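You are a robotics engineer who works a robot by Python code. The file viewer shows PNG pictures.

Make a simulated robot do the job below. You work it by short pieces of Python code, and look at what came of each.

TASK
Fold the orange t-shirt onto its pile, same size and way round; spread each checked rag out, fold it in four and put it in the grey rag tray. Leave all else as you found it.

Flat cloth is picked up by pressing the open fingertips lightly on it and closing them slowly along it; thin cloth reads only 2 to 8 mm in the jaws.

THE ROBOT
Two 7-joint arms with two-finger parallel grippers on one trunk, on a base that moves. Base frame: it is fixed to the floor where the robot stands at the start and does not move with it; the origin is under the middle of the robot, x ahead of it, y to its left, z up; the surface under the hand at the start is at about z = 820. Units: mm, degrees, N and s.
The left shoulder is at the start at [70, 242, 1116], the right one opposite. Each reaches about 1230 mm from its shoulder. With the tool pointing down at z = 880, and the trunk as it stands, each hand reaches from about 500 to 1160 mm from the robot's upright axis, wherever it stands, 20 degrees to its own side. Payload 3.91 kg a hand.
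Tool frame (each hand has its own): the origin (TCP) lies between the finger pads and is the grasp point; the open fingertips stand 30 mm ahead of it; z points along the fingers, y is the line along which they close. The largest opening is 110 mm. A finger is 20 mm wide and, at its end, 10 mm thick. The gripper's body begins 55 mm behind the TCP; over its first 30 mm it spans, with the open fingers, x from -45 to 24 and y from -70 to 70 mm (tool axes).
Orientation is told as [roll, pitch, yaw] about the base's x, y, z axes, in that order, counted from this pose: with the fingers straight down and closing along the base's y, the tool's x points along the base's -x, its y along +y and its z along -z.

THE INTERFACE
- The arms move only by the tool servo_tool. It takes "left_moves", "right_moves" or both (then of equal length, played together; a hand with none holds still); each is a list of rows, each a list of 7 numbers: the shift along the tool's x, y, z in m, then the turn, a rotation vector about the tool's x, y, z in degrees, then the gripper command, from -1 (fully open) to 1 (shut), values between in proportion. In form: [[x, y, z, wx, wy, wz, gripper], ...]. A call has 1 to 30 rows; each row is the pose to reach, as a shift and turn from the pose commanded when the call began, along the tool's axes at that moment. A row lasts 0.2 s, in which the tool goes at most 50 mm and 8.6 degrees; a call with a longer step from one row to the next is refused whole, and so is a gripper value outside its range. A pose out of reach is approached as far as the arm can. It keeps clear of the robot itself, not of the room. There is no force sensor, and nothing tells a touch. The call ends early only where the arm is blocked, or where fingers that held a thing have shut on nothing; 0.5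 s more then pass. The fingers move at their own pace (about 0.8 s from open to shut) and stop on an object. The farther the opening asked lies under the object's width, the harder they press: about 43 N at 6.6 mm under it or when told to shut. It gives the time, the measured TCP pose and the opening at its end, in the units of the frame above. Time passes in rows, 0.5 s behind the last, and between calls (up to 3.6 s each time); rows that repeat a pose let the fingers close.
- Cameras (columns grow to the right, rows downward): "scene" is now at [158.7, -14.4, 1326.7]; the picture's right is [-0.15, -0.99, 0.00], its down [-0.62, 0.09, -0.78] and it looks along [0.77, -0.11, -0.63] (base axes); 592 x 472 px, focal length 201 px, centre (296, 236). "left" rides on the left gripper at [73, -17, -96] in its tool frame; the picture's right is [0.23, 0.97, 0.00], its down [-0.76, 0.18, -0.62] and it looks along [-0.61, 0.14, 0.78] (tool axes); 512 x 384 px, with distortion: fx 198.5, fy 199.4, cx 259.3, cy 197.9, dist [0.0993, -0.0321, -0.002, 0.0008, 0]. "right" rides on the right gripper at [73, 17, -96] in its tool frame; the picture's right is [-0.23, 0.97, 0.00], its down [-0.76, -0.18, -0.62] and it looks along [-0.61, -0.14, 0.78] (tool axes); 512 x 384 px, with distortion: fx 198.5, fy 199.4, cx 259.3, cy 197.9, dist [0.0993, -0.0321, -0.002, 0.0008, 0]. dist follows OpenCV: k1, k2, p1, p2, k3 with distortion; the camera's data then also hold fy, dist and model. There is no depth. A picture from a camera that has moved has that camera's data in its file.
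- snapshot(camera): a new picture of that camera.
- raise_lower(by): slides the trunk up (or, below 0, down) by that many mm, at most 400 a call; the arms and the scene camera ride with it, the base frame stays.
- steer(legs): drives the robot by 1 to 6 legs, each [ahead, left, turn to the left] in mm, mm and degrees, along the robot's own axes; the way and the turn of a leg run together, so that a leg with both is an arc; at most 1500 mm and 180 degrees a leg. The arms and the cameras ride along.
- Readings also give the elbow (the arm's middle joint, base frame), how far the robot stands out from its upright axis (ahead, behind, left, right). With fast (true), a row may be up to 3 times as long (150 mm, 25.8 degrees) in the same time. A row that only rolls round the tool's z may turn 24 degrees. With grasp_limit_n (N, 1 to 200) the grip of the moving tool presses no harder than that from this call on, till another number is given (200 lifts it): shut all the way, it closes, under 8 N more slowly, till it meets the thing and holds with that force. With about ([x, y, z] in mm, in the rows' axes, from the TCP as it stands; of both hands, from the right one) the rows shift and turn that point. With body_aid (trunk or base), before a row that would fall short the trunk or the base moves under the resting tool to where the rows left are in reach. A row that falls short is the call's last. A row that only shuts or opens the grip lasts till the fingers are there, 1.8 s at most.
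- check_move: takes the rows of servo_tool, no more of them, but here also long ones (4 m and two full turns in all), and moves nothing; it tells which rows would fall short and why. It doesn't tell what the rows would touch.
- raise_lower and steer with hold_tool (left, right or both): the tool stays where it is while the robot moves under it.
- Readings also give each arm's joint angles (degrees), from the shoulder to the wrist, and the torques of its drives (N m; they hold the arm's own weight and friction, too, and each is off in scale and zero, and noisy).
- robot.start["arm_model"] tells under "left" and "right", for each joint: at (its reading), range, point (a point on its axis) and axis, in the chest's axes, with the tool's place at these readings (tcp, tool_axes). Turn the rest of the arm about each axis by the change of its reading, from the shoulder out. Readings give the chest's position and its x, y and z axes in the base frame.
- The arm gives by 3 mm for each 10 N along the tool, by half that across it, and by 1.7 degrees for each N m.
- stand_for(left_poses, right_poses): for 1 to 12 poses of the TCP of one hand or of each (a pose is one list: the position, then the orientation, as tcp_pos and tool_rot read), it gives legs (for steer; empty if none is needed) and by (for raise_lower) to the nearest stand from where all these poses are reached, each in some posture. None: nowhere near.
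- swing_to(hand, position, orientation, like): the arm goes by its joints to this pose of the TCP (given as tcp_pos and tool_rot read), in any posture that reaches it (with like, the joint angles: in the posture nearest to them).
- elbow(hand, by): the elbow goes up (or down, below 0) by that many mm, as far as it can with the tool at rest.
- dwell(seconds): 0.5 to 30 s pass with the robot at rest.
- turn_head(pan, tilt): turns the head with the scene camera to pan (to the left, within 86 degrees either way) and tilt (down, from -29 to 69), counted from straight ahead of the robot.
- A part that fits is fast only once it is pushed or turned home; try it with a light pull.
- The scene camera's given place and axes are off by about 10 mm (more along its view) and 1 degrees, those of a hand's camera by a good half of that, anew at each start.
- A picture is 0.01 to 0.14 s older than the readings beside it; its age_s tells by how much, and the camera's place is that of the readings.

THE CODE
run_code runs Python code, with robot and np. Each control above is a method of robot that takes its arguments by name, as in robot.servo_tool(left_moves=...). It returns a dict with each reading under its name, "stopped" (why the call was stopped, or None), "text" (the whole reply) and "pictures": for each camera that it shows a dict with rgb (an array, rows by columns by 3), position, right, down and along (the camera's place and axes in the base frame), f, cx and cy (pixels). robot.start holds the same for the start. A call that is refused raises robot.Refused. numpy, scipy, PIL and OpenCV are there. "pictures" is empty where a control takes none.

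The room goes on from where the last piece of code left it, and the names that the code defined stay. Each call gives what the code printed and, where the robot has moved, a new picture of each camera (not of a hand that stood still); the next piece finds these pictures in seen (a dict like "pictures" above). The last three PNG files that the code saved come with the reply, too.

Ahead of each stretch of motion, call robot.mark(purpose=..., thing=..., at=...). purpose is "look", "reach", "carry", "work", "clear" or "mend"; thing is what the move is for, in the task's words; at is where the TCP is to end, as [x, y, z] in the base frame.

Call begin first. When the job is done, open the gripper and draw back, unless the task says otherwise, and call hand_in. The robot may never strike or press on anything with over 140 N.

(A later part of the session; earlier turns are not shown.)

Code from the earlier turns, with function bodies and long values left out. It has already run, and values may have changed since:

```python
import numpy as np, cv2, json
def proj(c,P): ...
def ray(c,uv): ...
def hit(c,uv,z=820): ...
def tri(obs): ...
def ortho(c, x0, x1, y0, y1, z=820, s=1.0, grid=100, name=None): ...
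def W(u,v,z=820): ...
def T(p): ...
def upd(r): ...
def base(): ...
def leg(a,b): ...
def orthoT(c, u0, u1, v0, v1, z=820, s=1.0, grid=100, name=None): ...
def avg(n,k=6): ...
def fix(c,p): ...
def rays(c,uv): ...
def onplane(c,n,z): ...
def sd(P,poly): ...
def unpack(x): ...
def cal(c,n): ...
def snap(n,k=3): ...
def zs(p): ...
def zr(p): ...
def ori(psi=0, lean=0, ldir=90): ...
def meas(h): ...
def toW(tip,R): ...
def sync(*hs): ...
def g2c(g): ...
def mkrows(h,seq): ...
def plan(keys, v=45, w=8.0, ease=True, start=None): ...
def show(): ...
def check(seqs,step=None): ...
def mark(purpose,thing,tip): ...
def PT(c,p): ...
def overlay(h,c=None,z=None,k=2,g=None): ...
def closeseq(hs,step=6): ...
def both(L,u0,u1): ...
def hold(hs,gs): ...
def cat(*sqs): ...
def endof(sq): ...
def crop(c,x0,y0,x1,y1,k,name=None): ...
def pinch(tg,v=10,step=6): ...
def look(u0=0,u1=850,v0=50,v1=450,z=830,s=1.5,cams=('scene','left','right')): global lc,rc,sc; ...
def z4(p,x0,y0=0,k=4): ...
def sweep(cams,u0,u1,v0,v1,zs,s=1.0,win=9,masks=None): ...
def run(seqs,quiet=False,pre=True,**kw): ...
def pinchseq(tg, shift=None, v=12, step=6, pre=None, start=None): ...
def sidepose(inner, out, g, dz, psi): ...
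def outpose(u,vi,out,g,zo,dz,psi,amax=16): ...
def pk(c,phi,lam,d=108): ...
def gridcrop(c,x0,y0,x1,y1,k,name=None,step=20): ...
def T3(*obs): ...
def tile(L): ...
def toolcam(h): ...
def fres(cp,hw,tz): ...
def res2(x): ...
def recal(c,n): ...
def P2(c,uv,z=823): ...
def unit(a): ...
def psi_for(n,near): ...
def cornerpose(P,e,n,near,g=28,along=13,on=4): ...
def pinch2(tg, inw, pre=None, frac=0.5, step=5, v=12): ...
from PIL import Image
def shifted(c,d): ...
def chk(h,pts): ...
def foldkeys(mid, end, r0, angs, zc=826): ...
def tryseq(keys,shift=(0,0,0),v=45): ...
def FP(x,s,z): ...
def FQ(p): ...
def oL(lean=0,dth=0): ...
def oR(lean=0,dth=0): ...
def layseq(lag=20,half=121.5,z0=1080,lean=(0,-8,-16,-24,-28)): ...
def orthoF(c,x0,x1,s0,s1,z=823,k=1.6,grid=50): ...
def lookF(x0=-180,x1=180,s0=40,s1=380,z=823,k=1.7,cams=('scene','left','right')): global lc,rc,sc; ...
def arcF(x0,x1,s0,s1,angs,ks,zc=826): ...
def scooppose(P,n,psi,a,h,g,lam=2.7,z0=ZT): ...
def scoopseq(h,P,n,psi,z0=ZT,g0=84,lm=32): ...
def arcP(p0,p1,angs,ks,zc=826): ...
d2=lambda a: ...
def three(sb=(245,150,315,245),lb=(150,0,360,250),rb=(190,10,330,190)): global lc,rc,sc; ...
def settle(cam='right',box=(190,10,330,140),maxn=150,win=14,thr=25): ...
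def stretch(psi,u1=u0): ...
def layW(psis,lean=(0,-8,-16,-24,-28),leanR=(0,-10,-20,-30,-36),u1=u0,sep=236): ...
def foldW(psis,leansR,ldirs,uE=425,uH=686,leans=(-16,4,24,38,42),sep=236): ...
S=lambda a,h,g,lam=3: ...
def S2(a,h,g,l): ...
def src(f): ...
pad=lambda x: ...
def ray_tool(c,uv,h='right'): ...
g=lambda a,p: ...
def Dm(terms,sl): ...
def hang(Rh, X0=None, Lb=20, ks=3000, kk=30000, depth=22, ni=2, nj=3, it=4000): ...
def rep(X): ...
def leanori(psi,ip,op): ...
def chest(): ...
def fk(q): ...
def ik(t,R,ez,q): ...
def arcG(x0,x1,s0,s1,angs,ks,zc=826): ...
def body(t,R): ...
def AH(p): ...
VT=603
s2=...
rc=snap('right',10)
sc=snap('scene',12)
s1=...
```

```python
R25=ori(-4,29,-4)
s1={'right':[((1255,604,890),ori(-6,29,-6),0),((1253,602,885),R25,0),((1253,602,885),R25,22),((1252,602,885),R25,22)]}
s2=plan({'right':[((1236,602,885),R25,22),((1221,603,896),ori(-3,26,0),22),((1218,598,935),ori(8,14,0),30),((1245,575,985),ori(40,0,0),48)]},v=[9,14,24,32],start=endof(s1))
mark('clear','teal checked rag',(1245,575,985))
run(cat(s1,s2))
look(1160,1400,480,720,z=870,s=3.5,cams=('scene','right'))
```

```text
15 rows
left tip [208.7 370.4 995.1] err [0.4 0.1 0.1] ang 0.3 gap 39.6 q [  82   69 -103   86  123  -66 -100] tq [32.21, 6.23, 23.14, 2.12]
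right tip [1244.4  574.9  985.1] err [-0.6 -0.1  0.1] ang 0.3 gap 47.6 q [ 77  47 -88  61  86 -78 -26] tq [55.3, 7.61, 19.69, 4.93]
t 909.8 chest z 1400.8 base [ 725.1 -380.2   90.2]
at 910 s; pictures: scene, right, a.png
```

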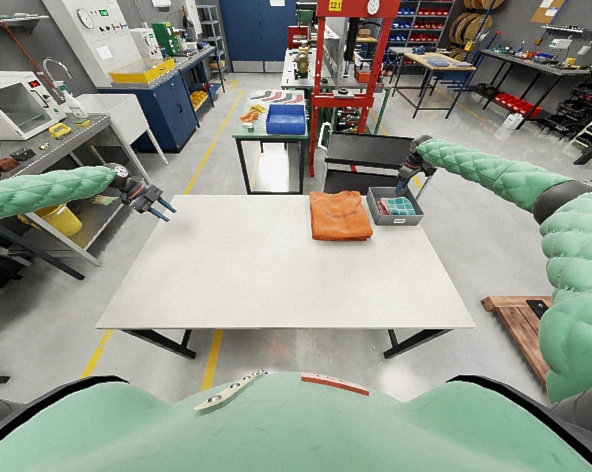

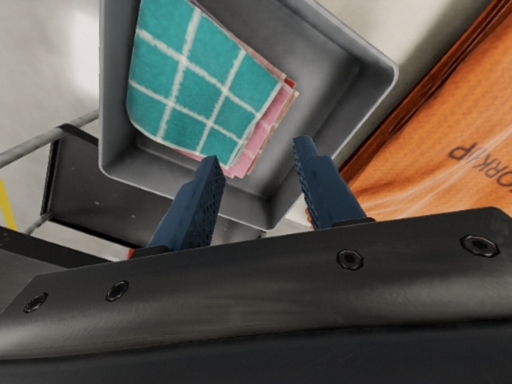

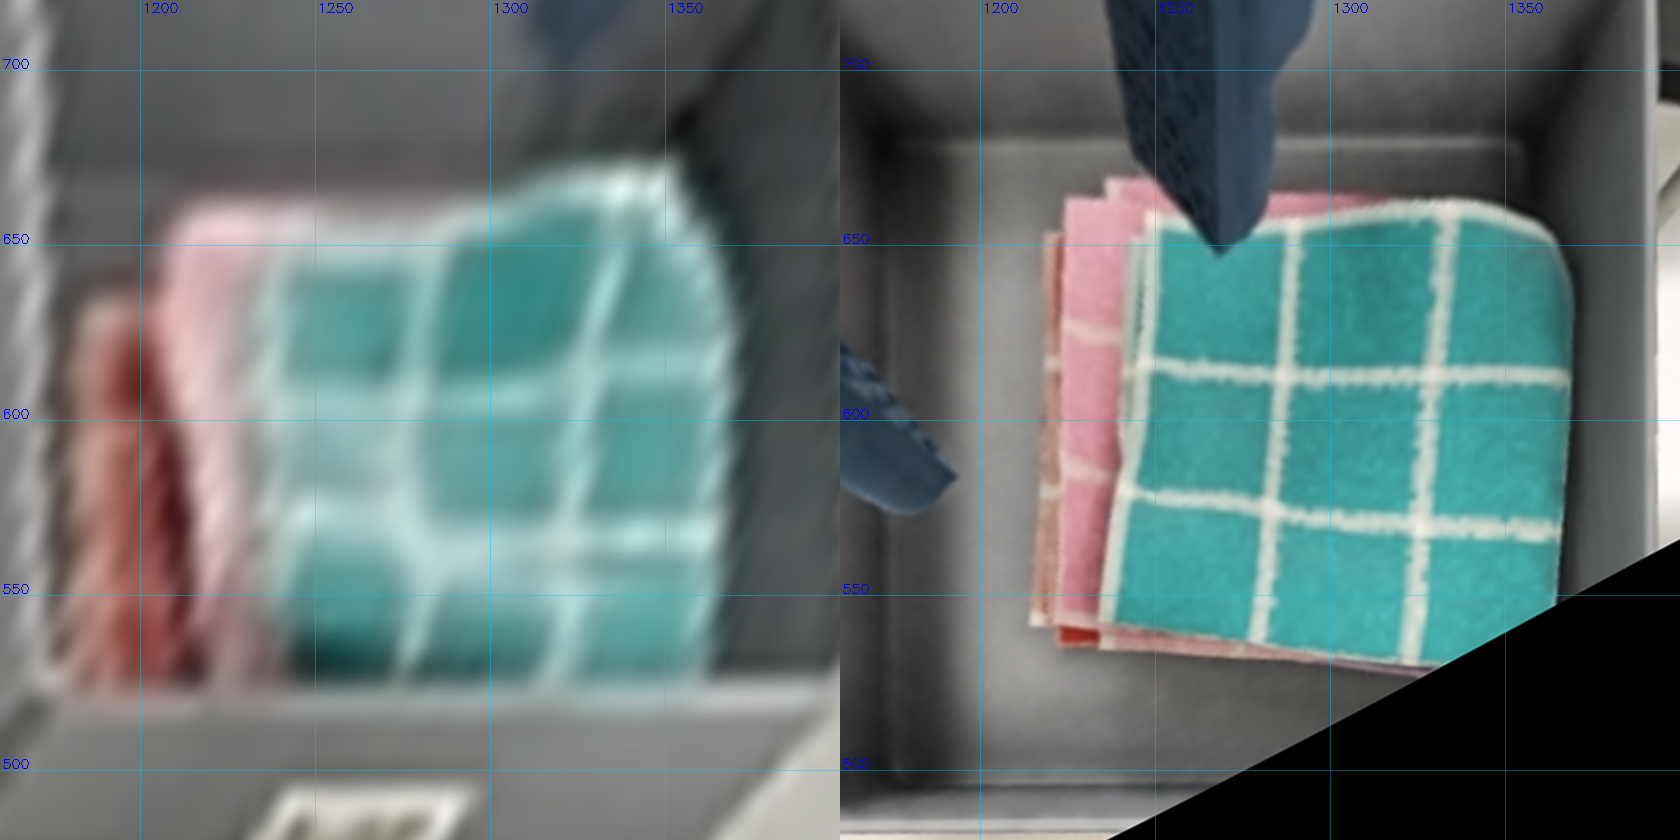

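View /workdir/runs/start0/a.png

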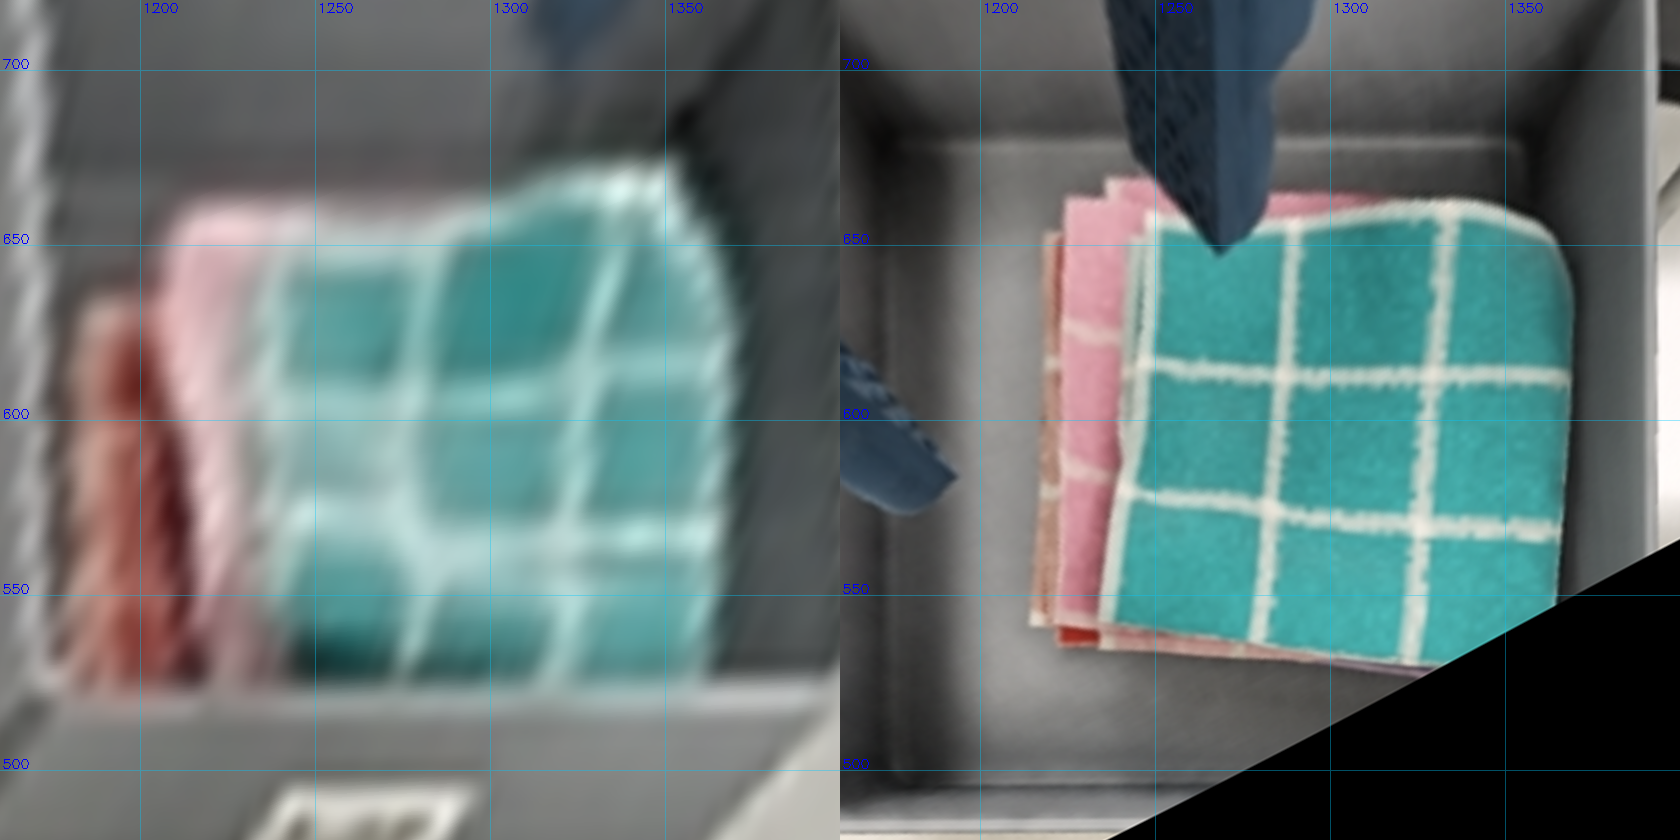

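```python
sc=snap('scene',14); rc=snap('right',5)
def tri(a,b): return T3((sc,PT(sc,(a[0],a[1],870))),(rc,PT(rc,(b[0],b[1],870))))
for nm,a,b in (('x11',(1277,607),(1287,612)),('x12',(1327,616),(1329,613)),('x21',(1279,567),(1283,574)),('x22',(1322,566),(1326,570)),('far1',(1283,652),(1290,655)),('far2',(1336,665),(1334,660)),('edge2',(1238,574),(1240,579)),('edge1',(1236,611),(1246,616)),('nose2',(1363,566),(1364,568))):
    print(nm,tri(a,b))
Image.fromarray(np.hstack([g(crop(rc,110,0,310,190,5),.8),g(crop(sc,372,188,422,220,29.7),.85)[:950]])).save('b.png')
```

```text
Traceback (most recent call last):
  File "code330", line 5, in <module>
    print(nm,tri(a,b))
             ~~~^^^^^
  File "code330", line 3, in tri
    def tri(a,b): return T3((sc,PT(sc,(a[0],a[1],870))),(rc,PT(rc,(b[0],b[1],870))))
                         ~~^^^^^^^^^^^^^^^^^^^^^^^^^^^^^^^^^^^^^^^^^^^^^^^^^^^^^^^^^
  File "code71", line 12, in T3
    p,e=tri(obs);return T(p),np.round(e,1)
        ~~~^^^^^
TypeError: tri() missing 1 required positional argument: 'b'
at 910 s; pictures: none, as the robot has not moved
```

View /workdir/runs/start0/b.png

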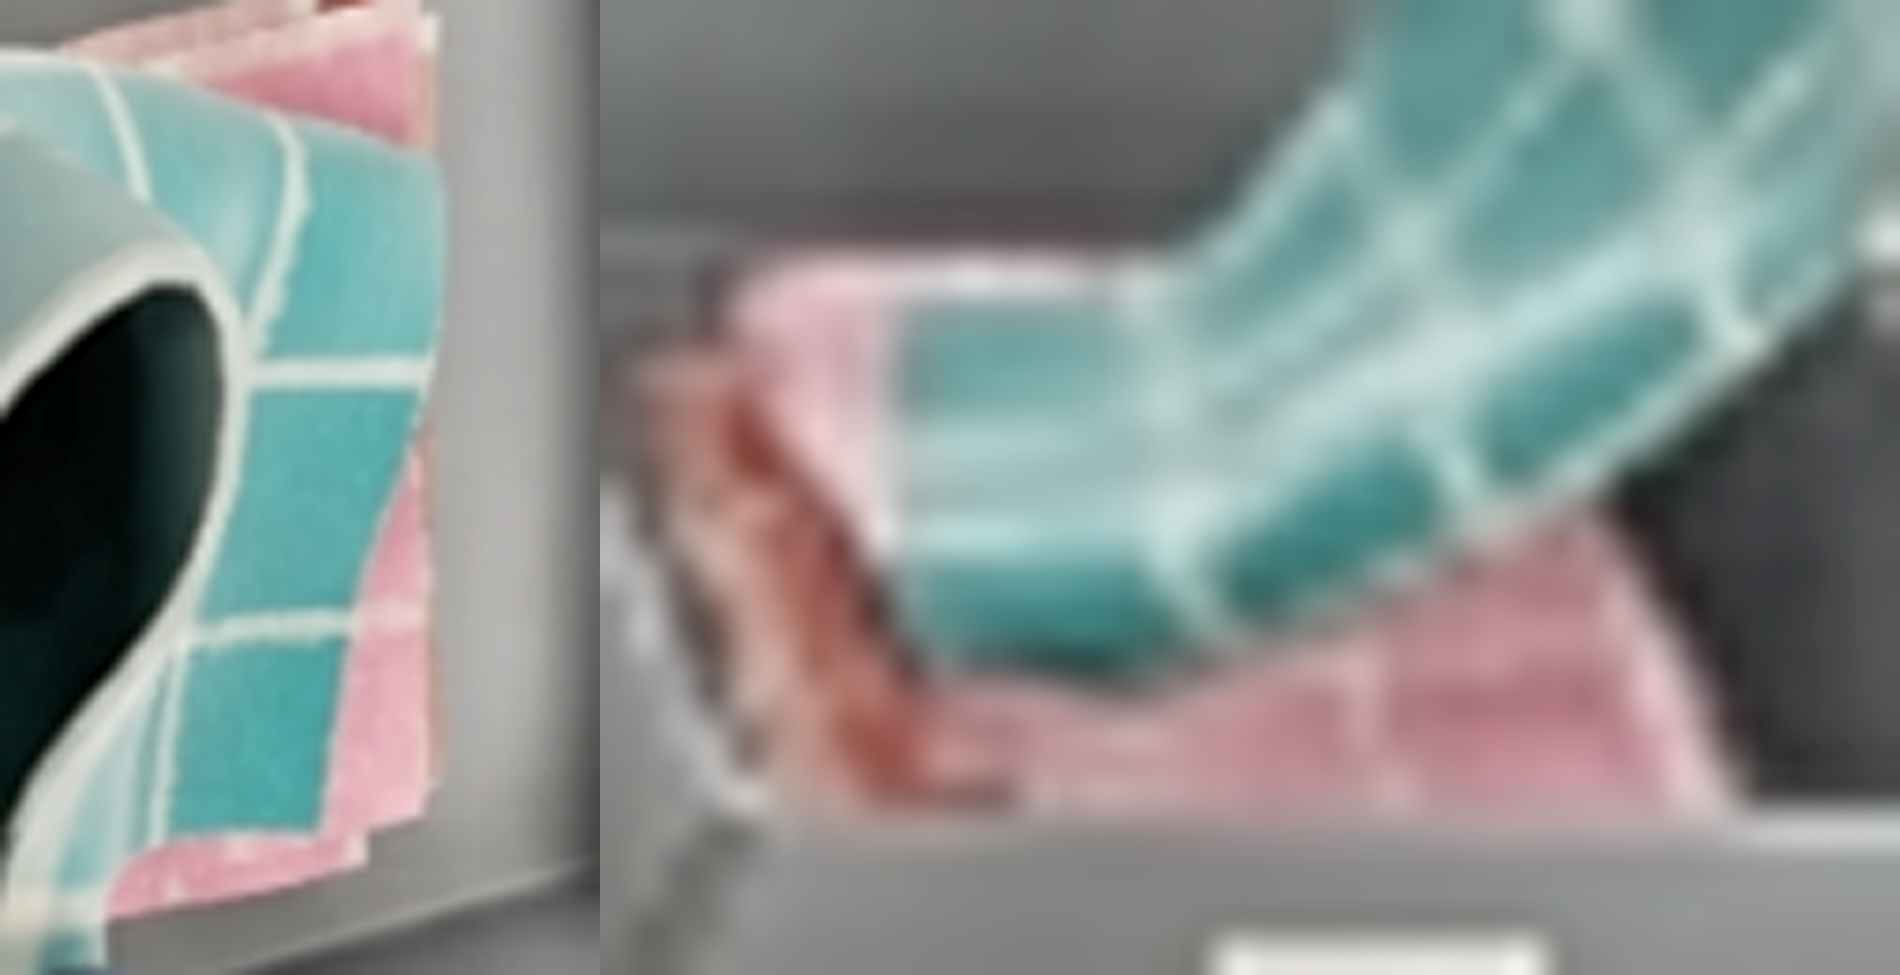

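```python
def T3(*obs):
    A=np.zeros((3,3)); b=np.zeros(3); L=[]
    for c,uv in obs:
        p=np.array(P2(c,uv,820.)); d=np.array(P2(c,uv,900.))-p; d/=np.linalg.norm(d); M=np.eye(3)-np.outer(d,d); A+=M; b+=M@p; L.append((p,M))
    x=np.linalg.solve(A,b); return x,np.round([np.linalg.norm(M@(x-p)) for p,M in L],1)
def tr2(a,b,z=870): return T3((sc,PT(sc,(a[0],a[1],z))),(rc,PT(rc,(b[0],b[1],z))))
for nm,a,b in (('x11',(1277,607),(1287,612)),('x12',(1327,616),(1329,613)),('x21',(1279,567),(1283,574)),('x22',(1322,566),(1326,570)),('far1',(1283,652),(1290,655)),('far2',(1336,665),(1334,660)),('edge2',(1238,574),(1240,579)),('edge1',(1236,611),(1246,616)),('nose2',(1363,566),(1364,568))):
    print(nm,tr2(a,b))
Image.fromarray(np.hstack([g(crop(rc,110,0,310,190,5),.8),g(crop(sc,372,188,422,220,29.7),.85)[:950]])).save('c.png')
```

```text
x11 (array([1286.3,  617.9,  859. ]), array([1.9, 1.9]))
x12 (array([1327.4,  613.6,  871.1]), array([1.7, 1.7]))
x21 (array([1283.9,  575.2,  863. ]), array([0.7, 0.7]))
x22 (array([1326.8,  571.5,  864.8]), array([0.5, 0.5]))
far1 (array([1290. ,  661.1,  861.4]), array([1.2, 1.2]))
far2 (array([1331.9,  657.3,  875.5]), array([0.9, 0.9]))
edge2 (array([1240.2,  579.3,  866.2]), array([1., 1.]))
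edge1 (array([1243.9,  621.6,  859.5]), array([1.4, 1.4]))
nose2 (array([1364.9,  568.5,  867.8]), array([0., 0.]))
at 910 s; pictures: none, as the robot has not moved
```

View /workdir/runs/start0/c.png

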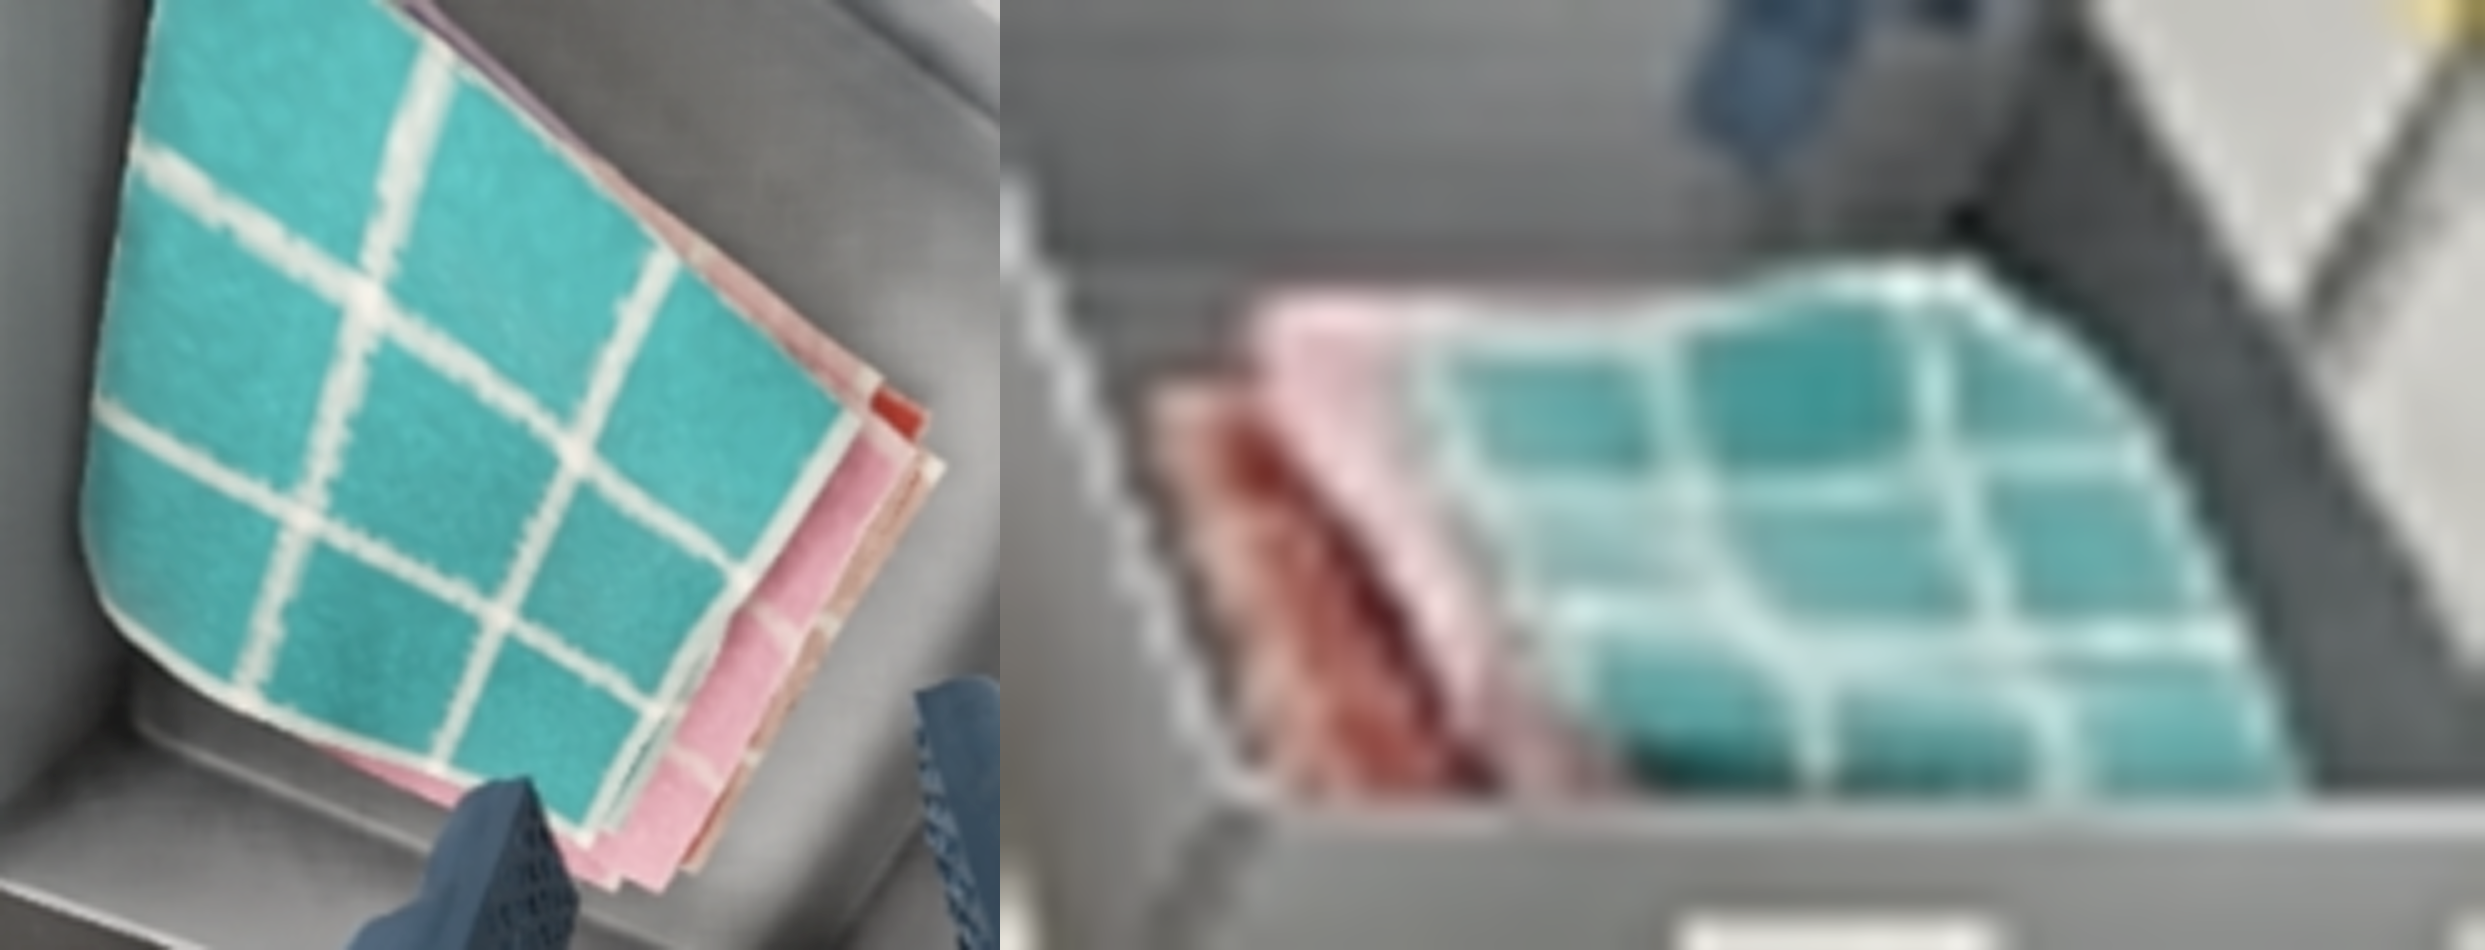

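```python
s1=plan({'right':[((1215,480,1060),ori(35),70),((1150,230,1100),ori(25,10,110),105)],
         'left':[((215,320,1025),ori(-100,26,5),70),((235,220,1060),ori(-95,20,20),105)]},v=40)
mark('clear','checked rags and orange t-shirt',(1150,230,1100))
run(s1)
look(760,1420,320,790,z=872,s=1.8,cams=('scene','right'))
sc=snap('scene',10)
Image.fromarray(crop(sc,295,175,435,250,11)).save('b.png')
```

```text
11 rows
left tip [ 234.7  220.  1060. ] err [-0.3  0.   0. ] ang 0.4 gap 104.8 q [  87   87 -102  118   97  -62  -69] tq [17.83, 1.81, 22.09, 3.2]
right tip [1150.9  229.9 1100.5] err [ 0.9 -0.1  0.5] ang 0.3 gap 105.6 q [ 78  81 -87 126  79 -75  21] tq [25.81, 7.44, 20.59, 5.65]
t 913.7 chest z 1399.8 base [ 725.1 -380.3   90.2]
at 914 s; pictures: scene, right, left, a.png, b.png
```

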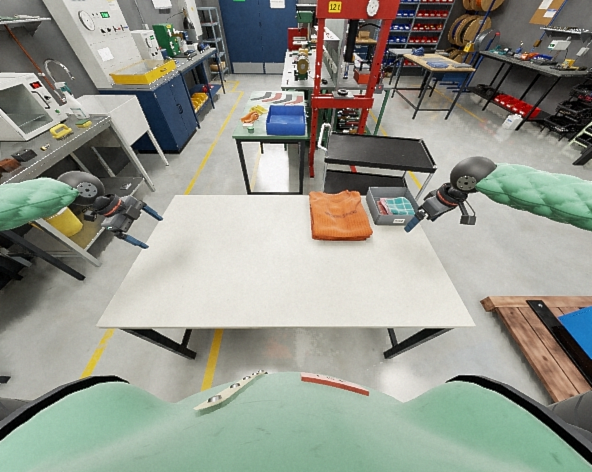

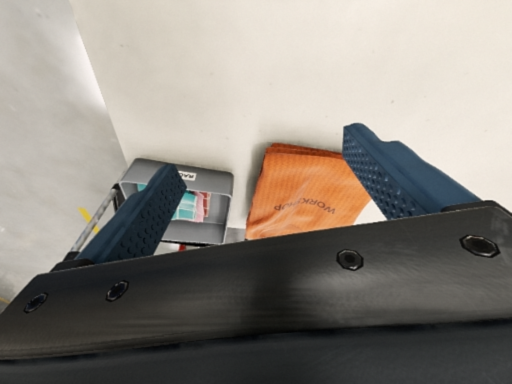

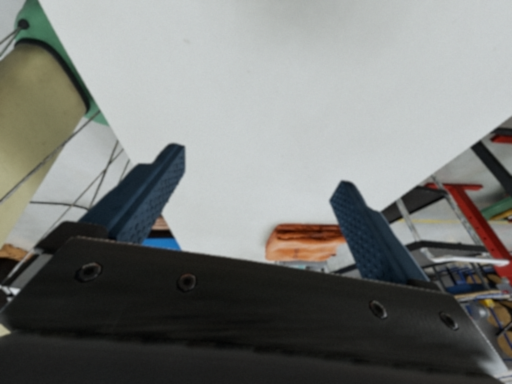

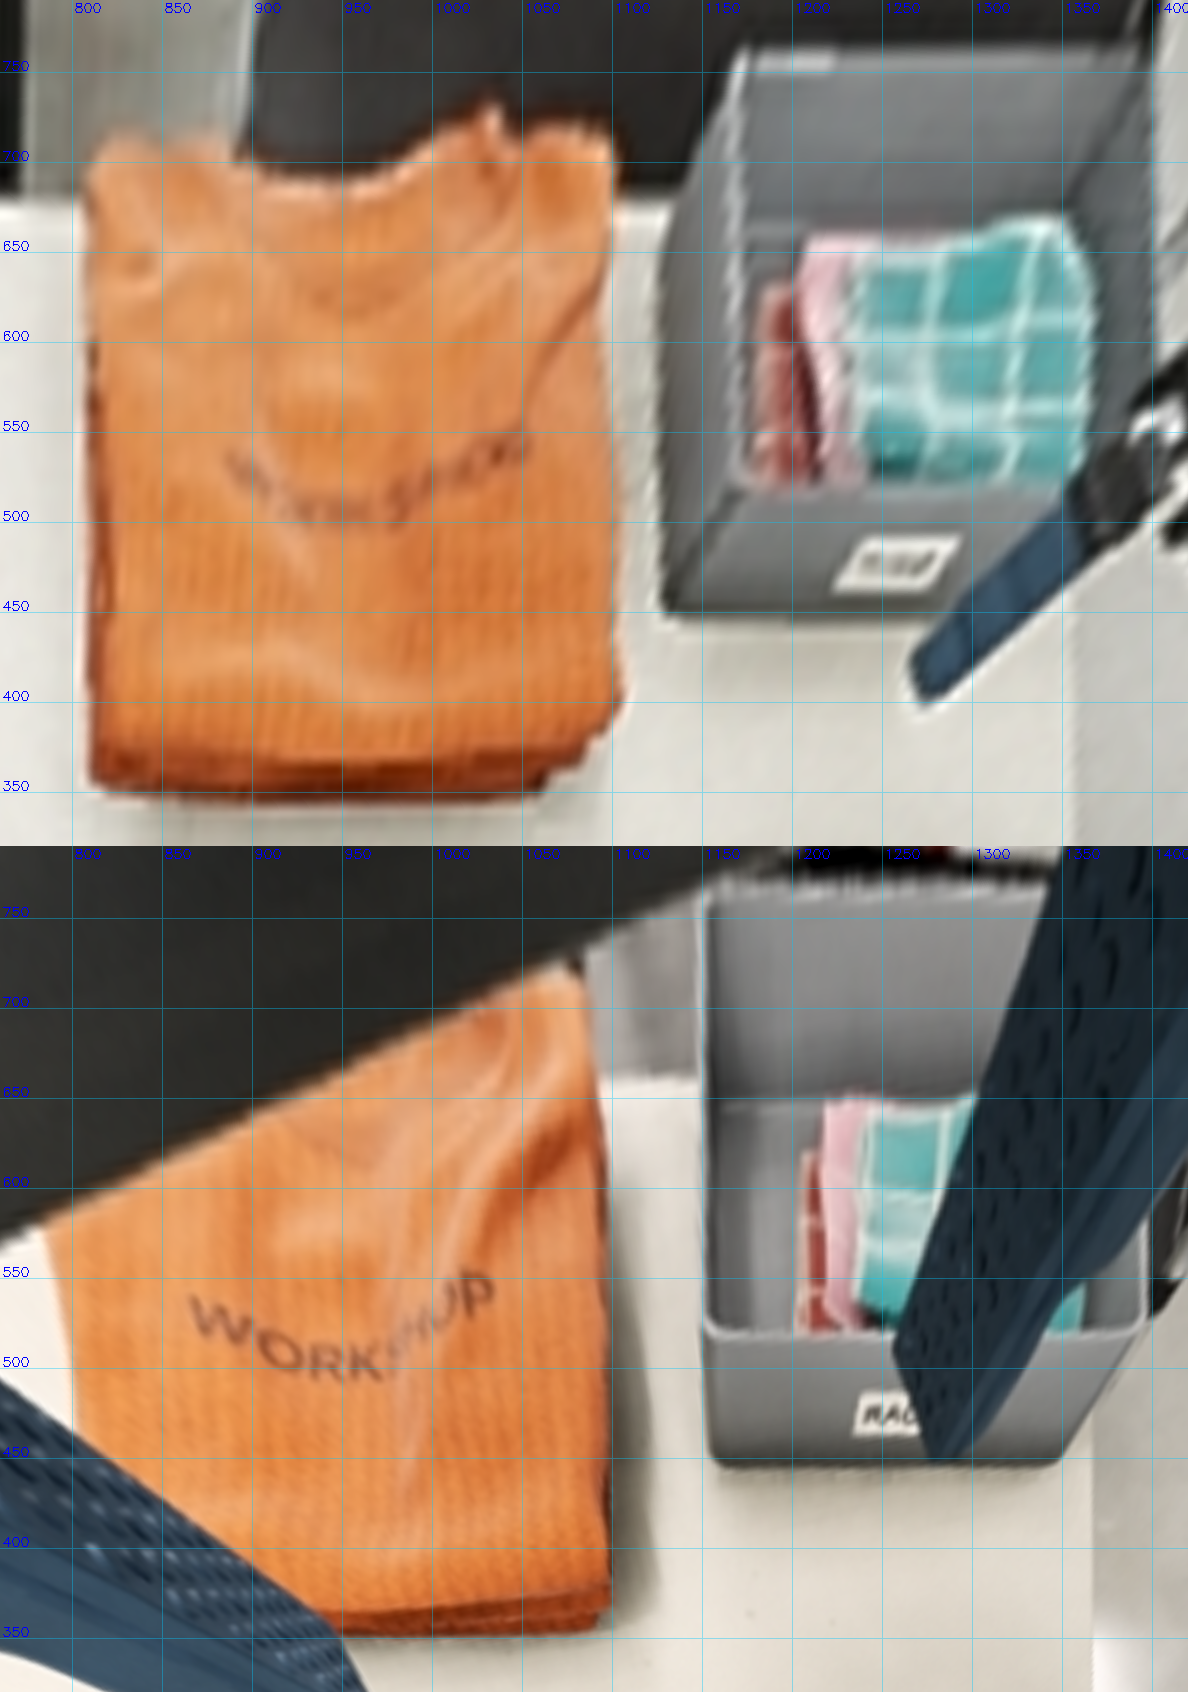

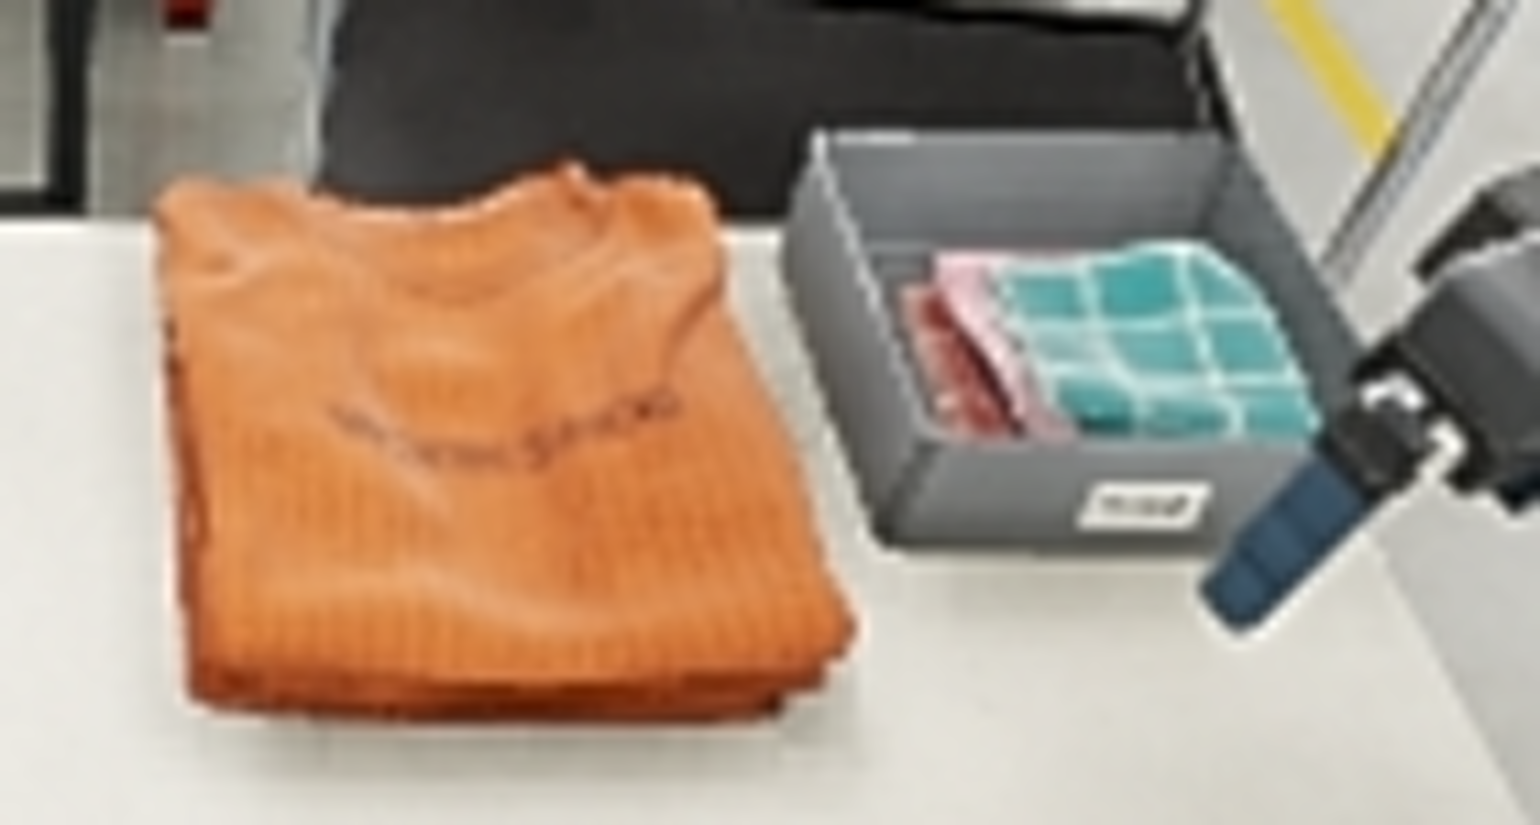

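View /workdir/runs/start0/b.png

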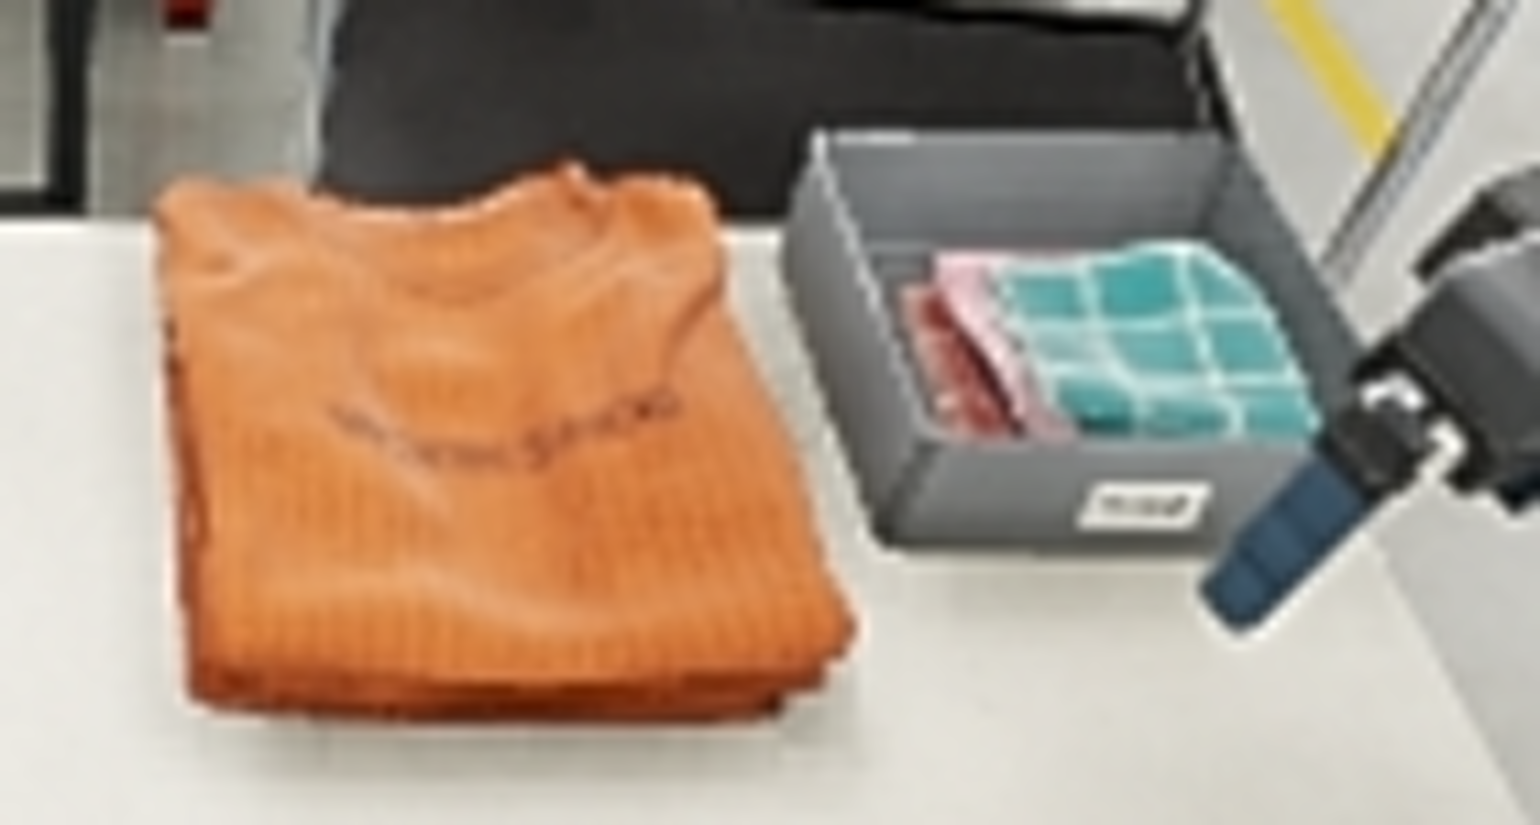

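Request:
hand_in()

```text
Handed in.
```

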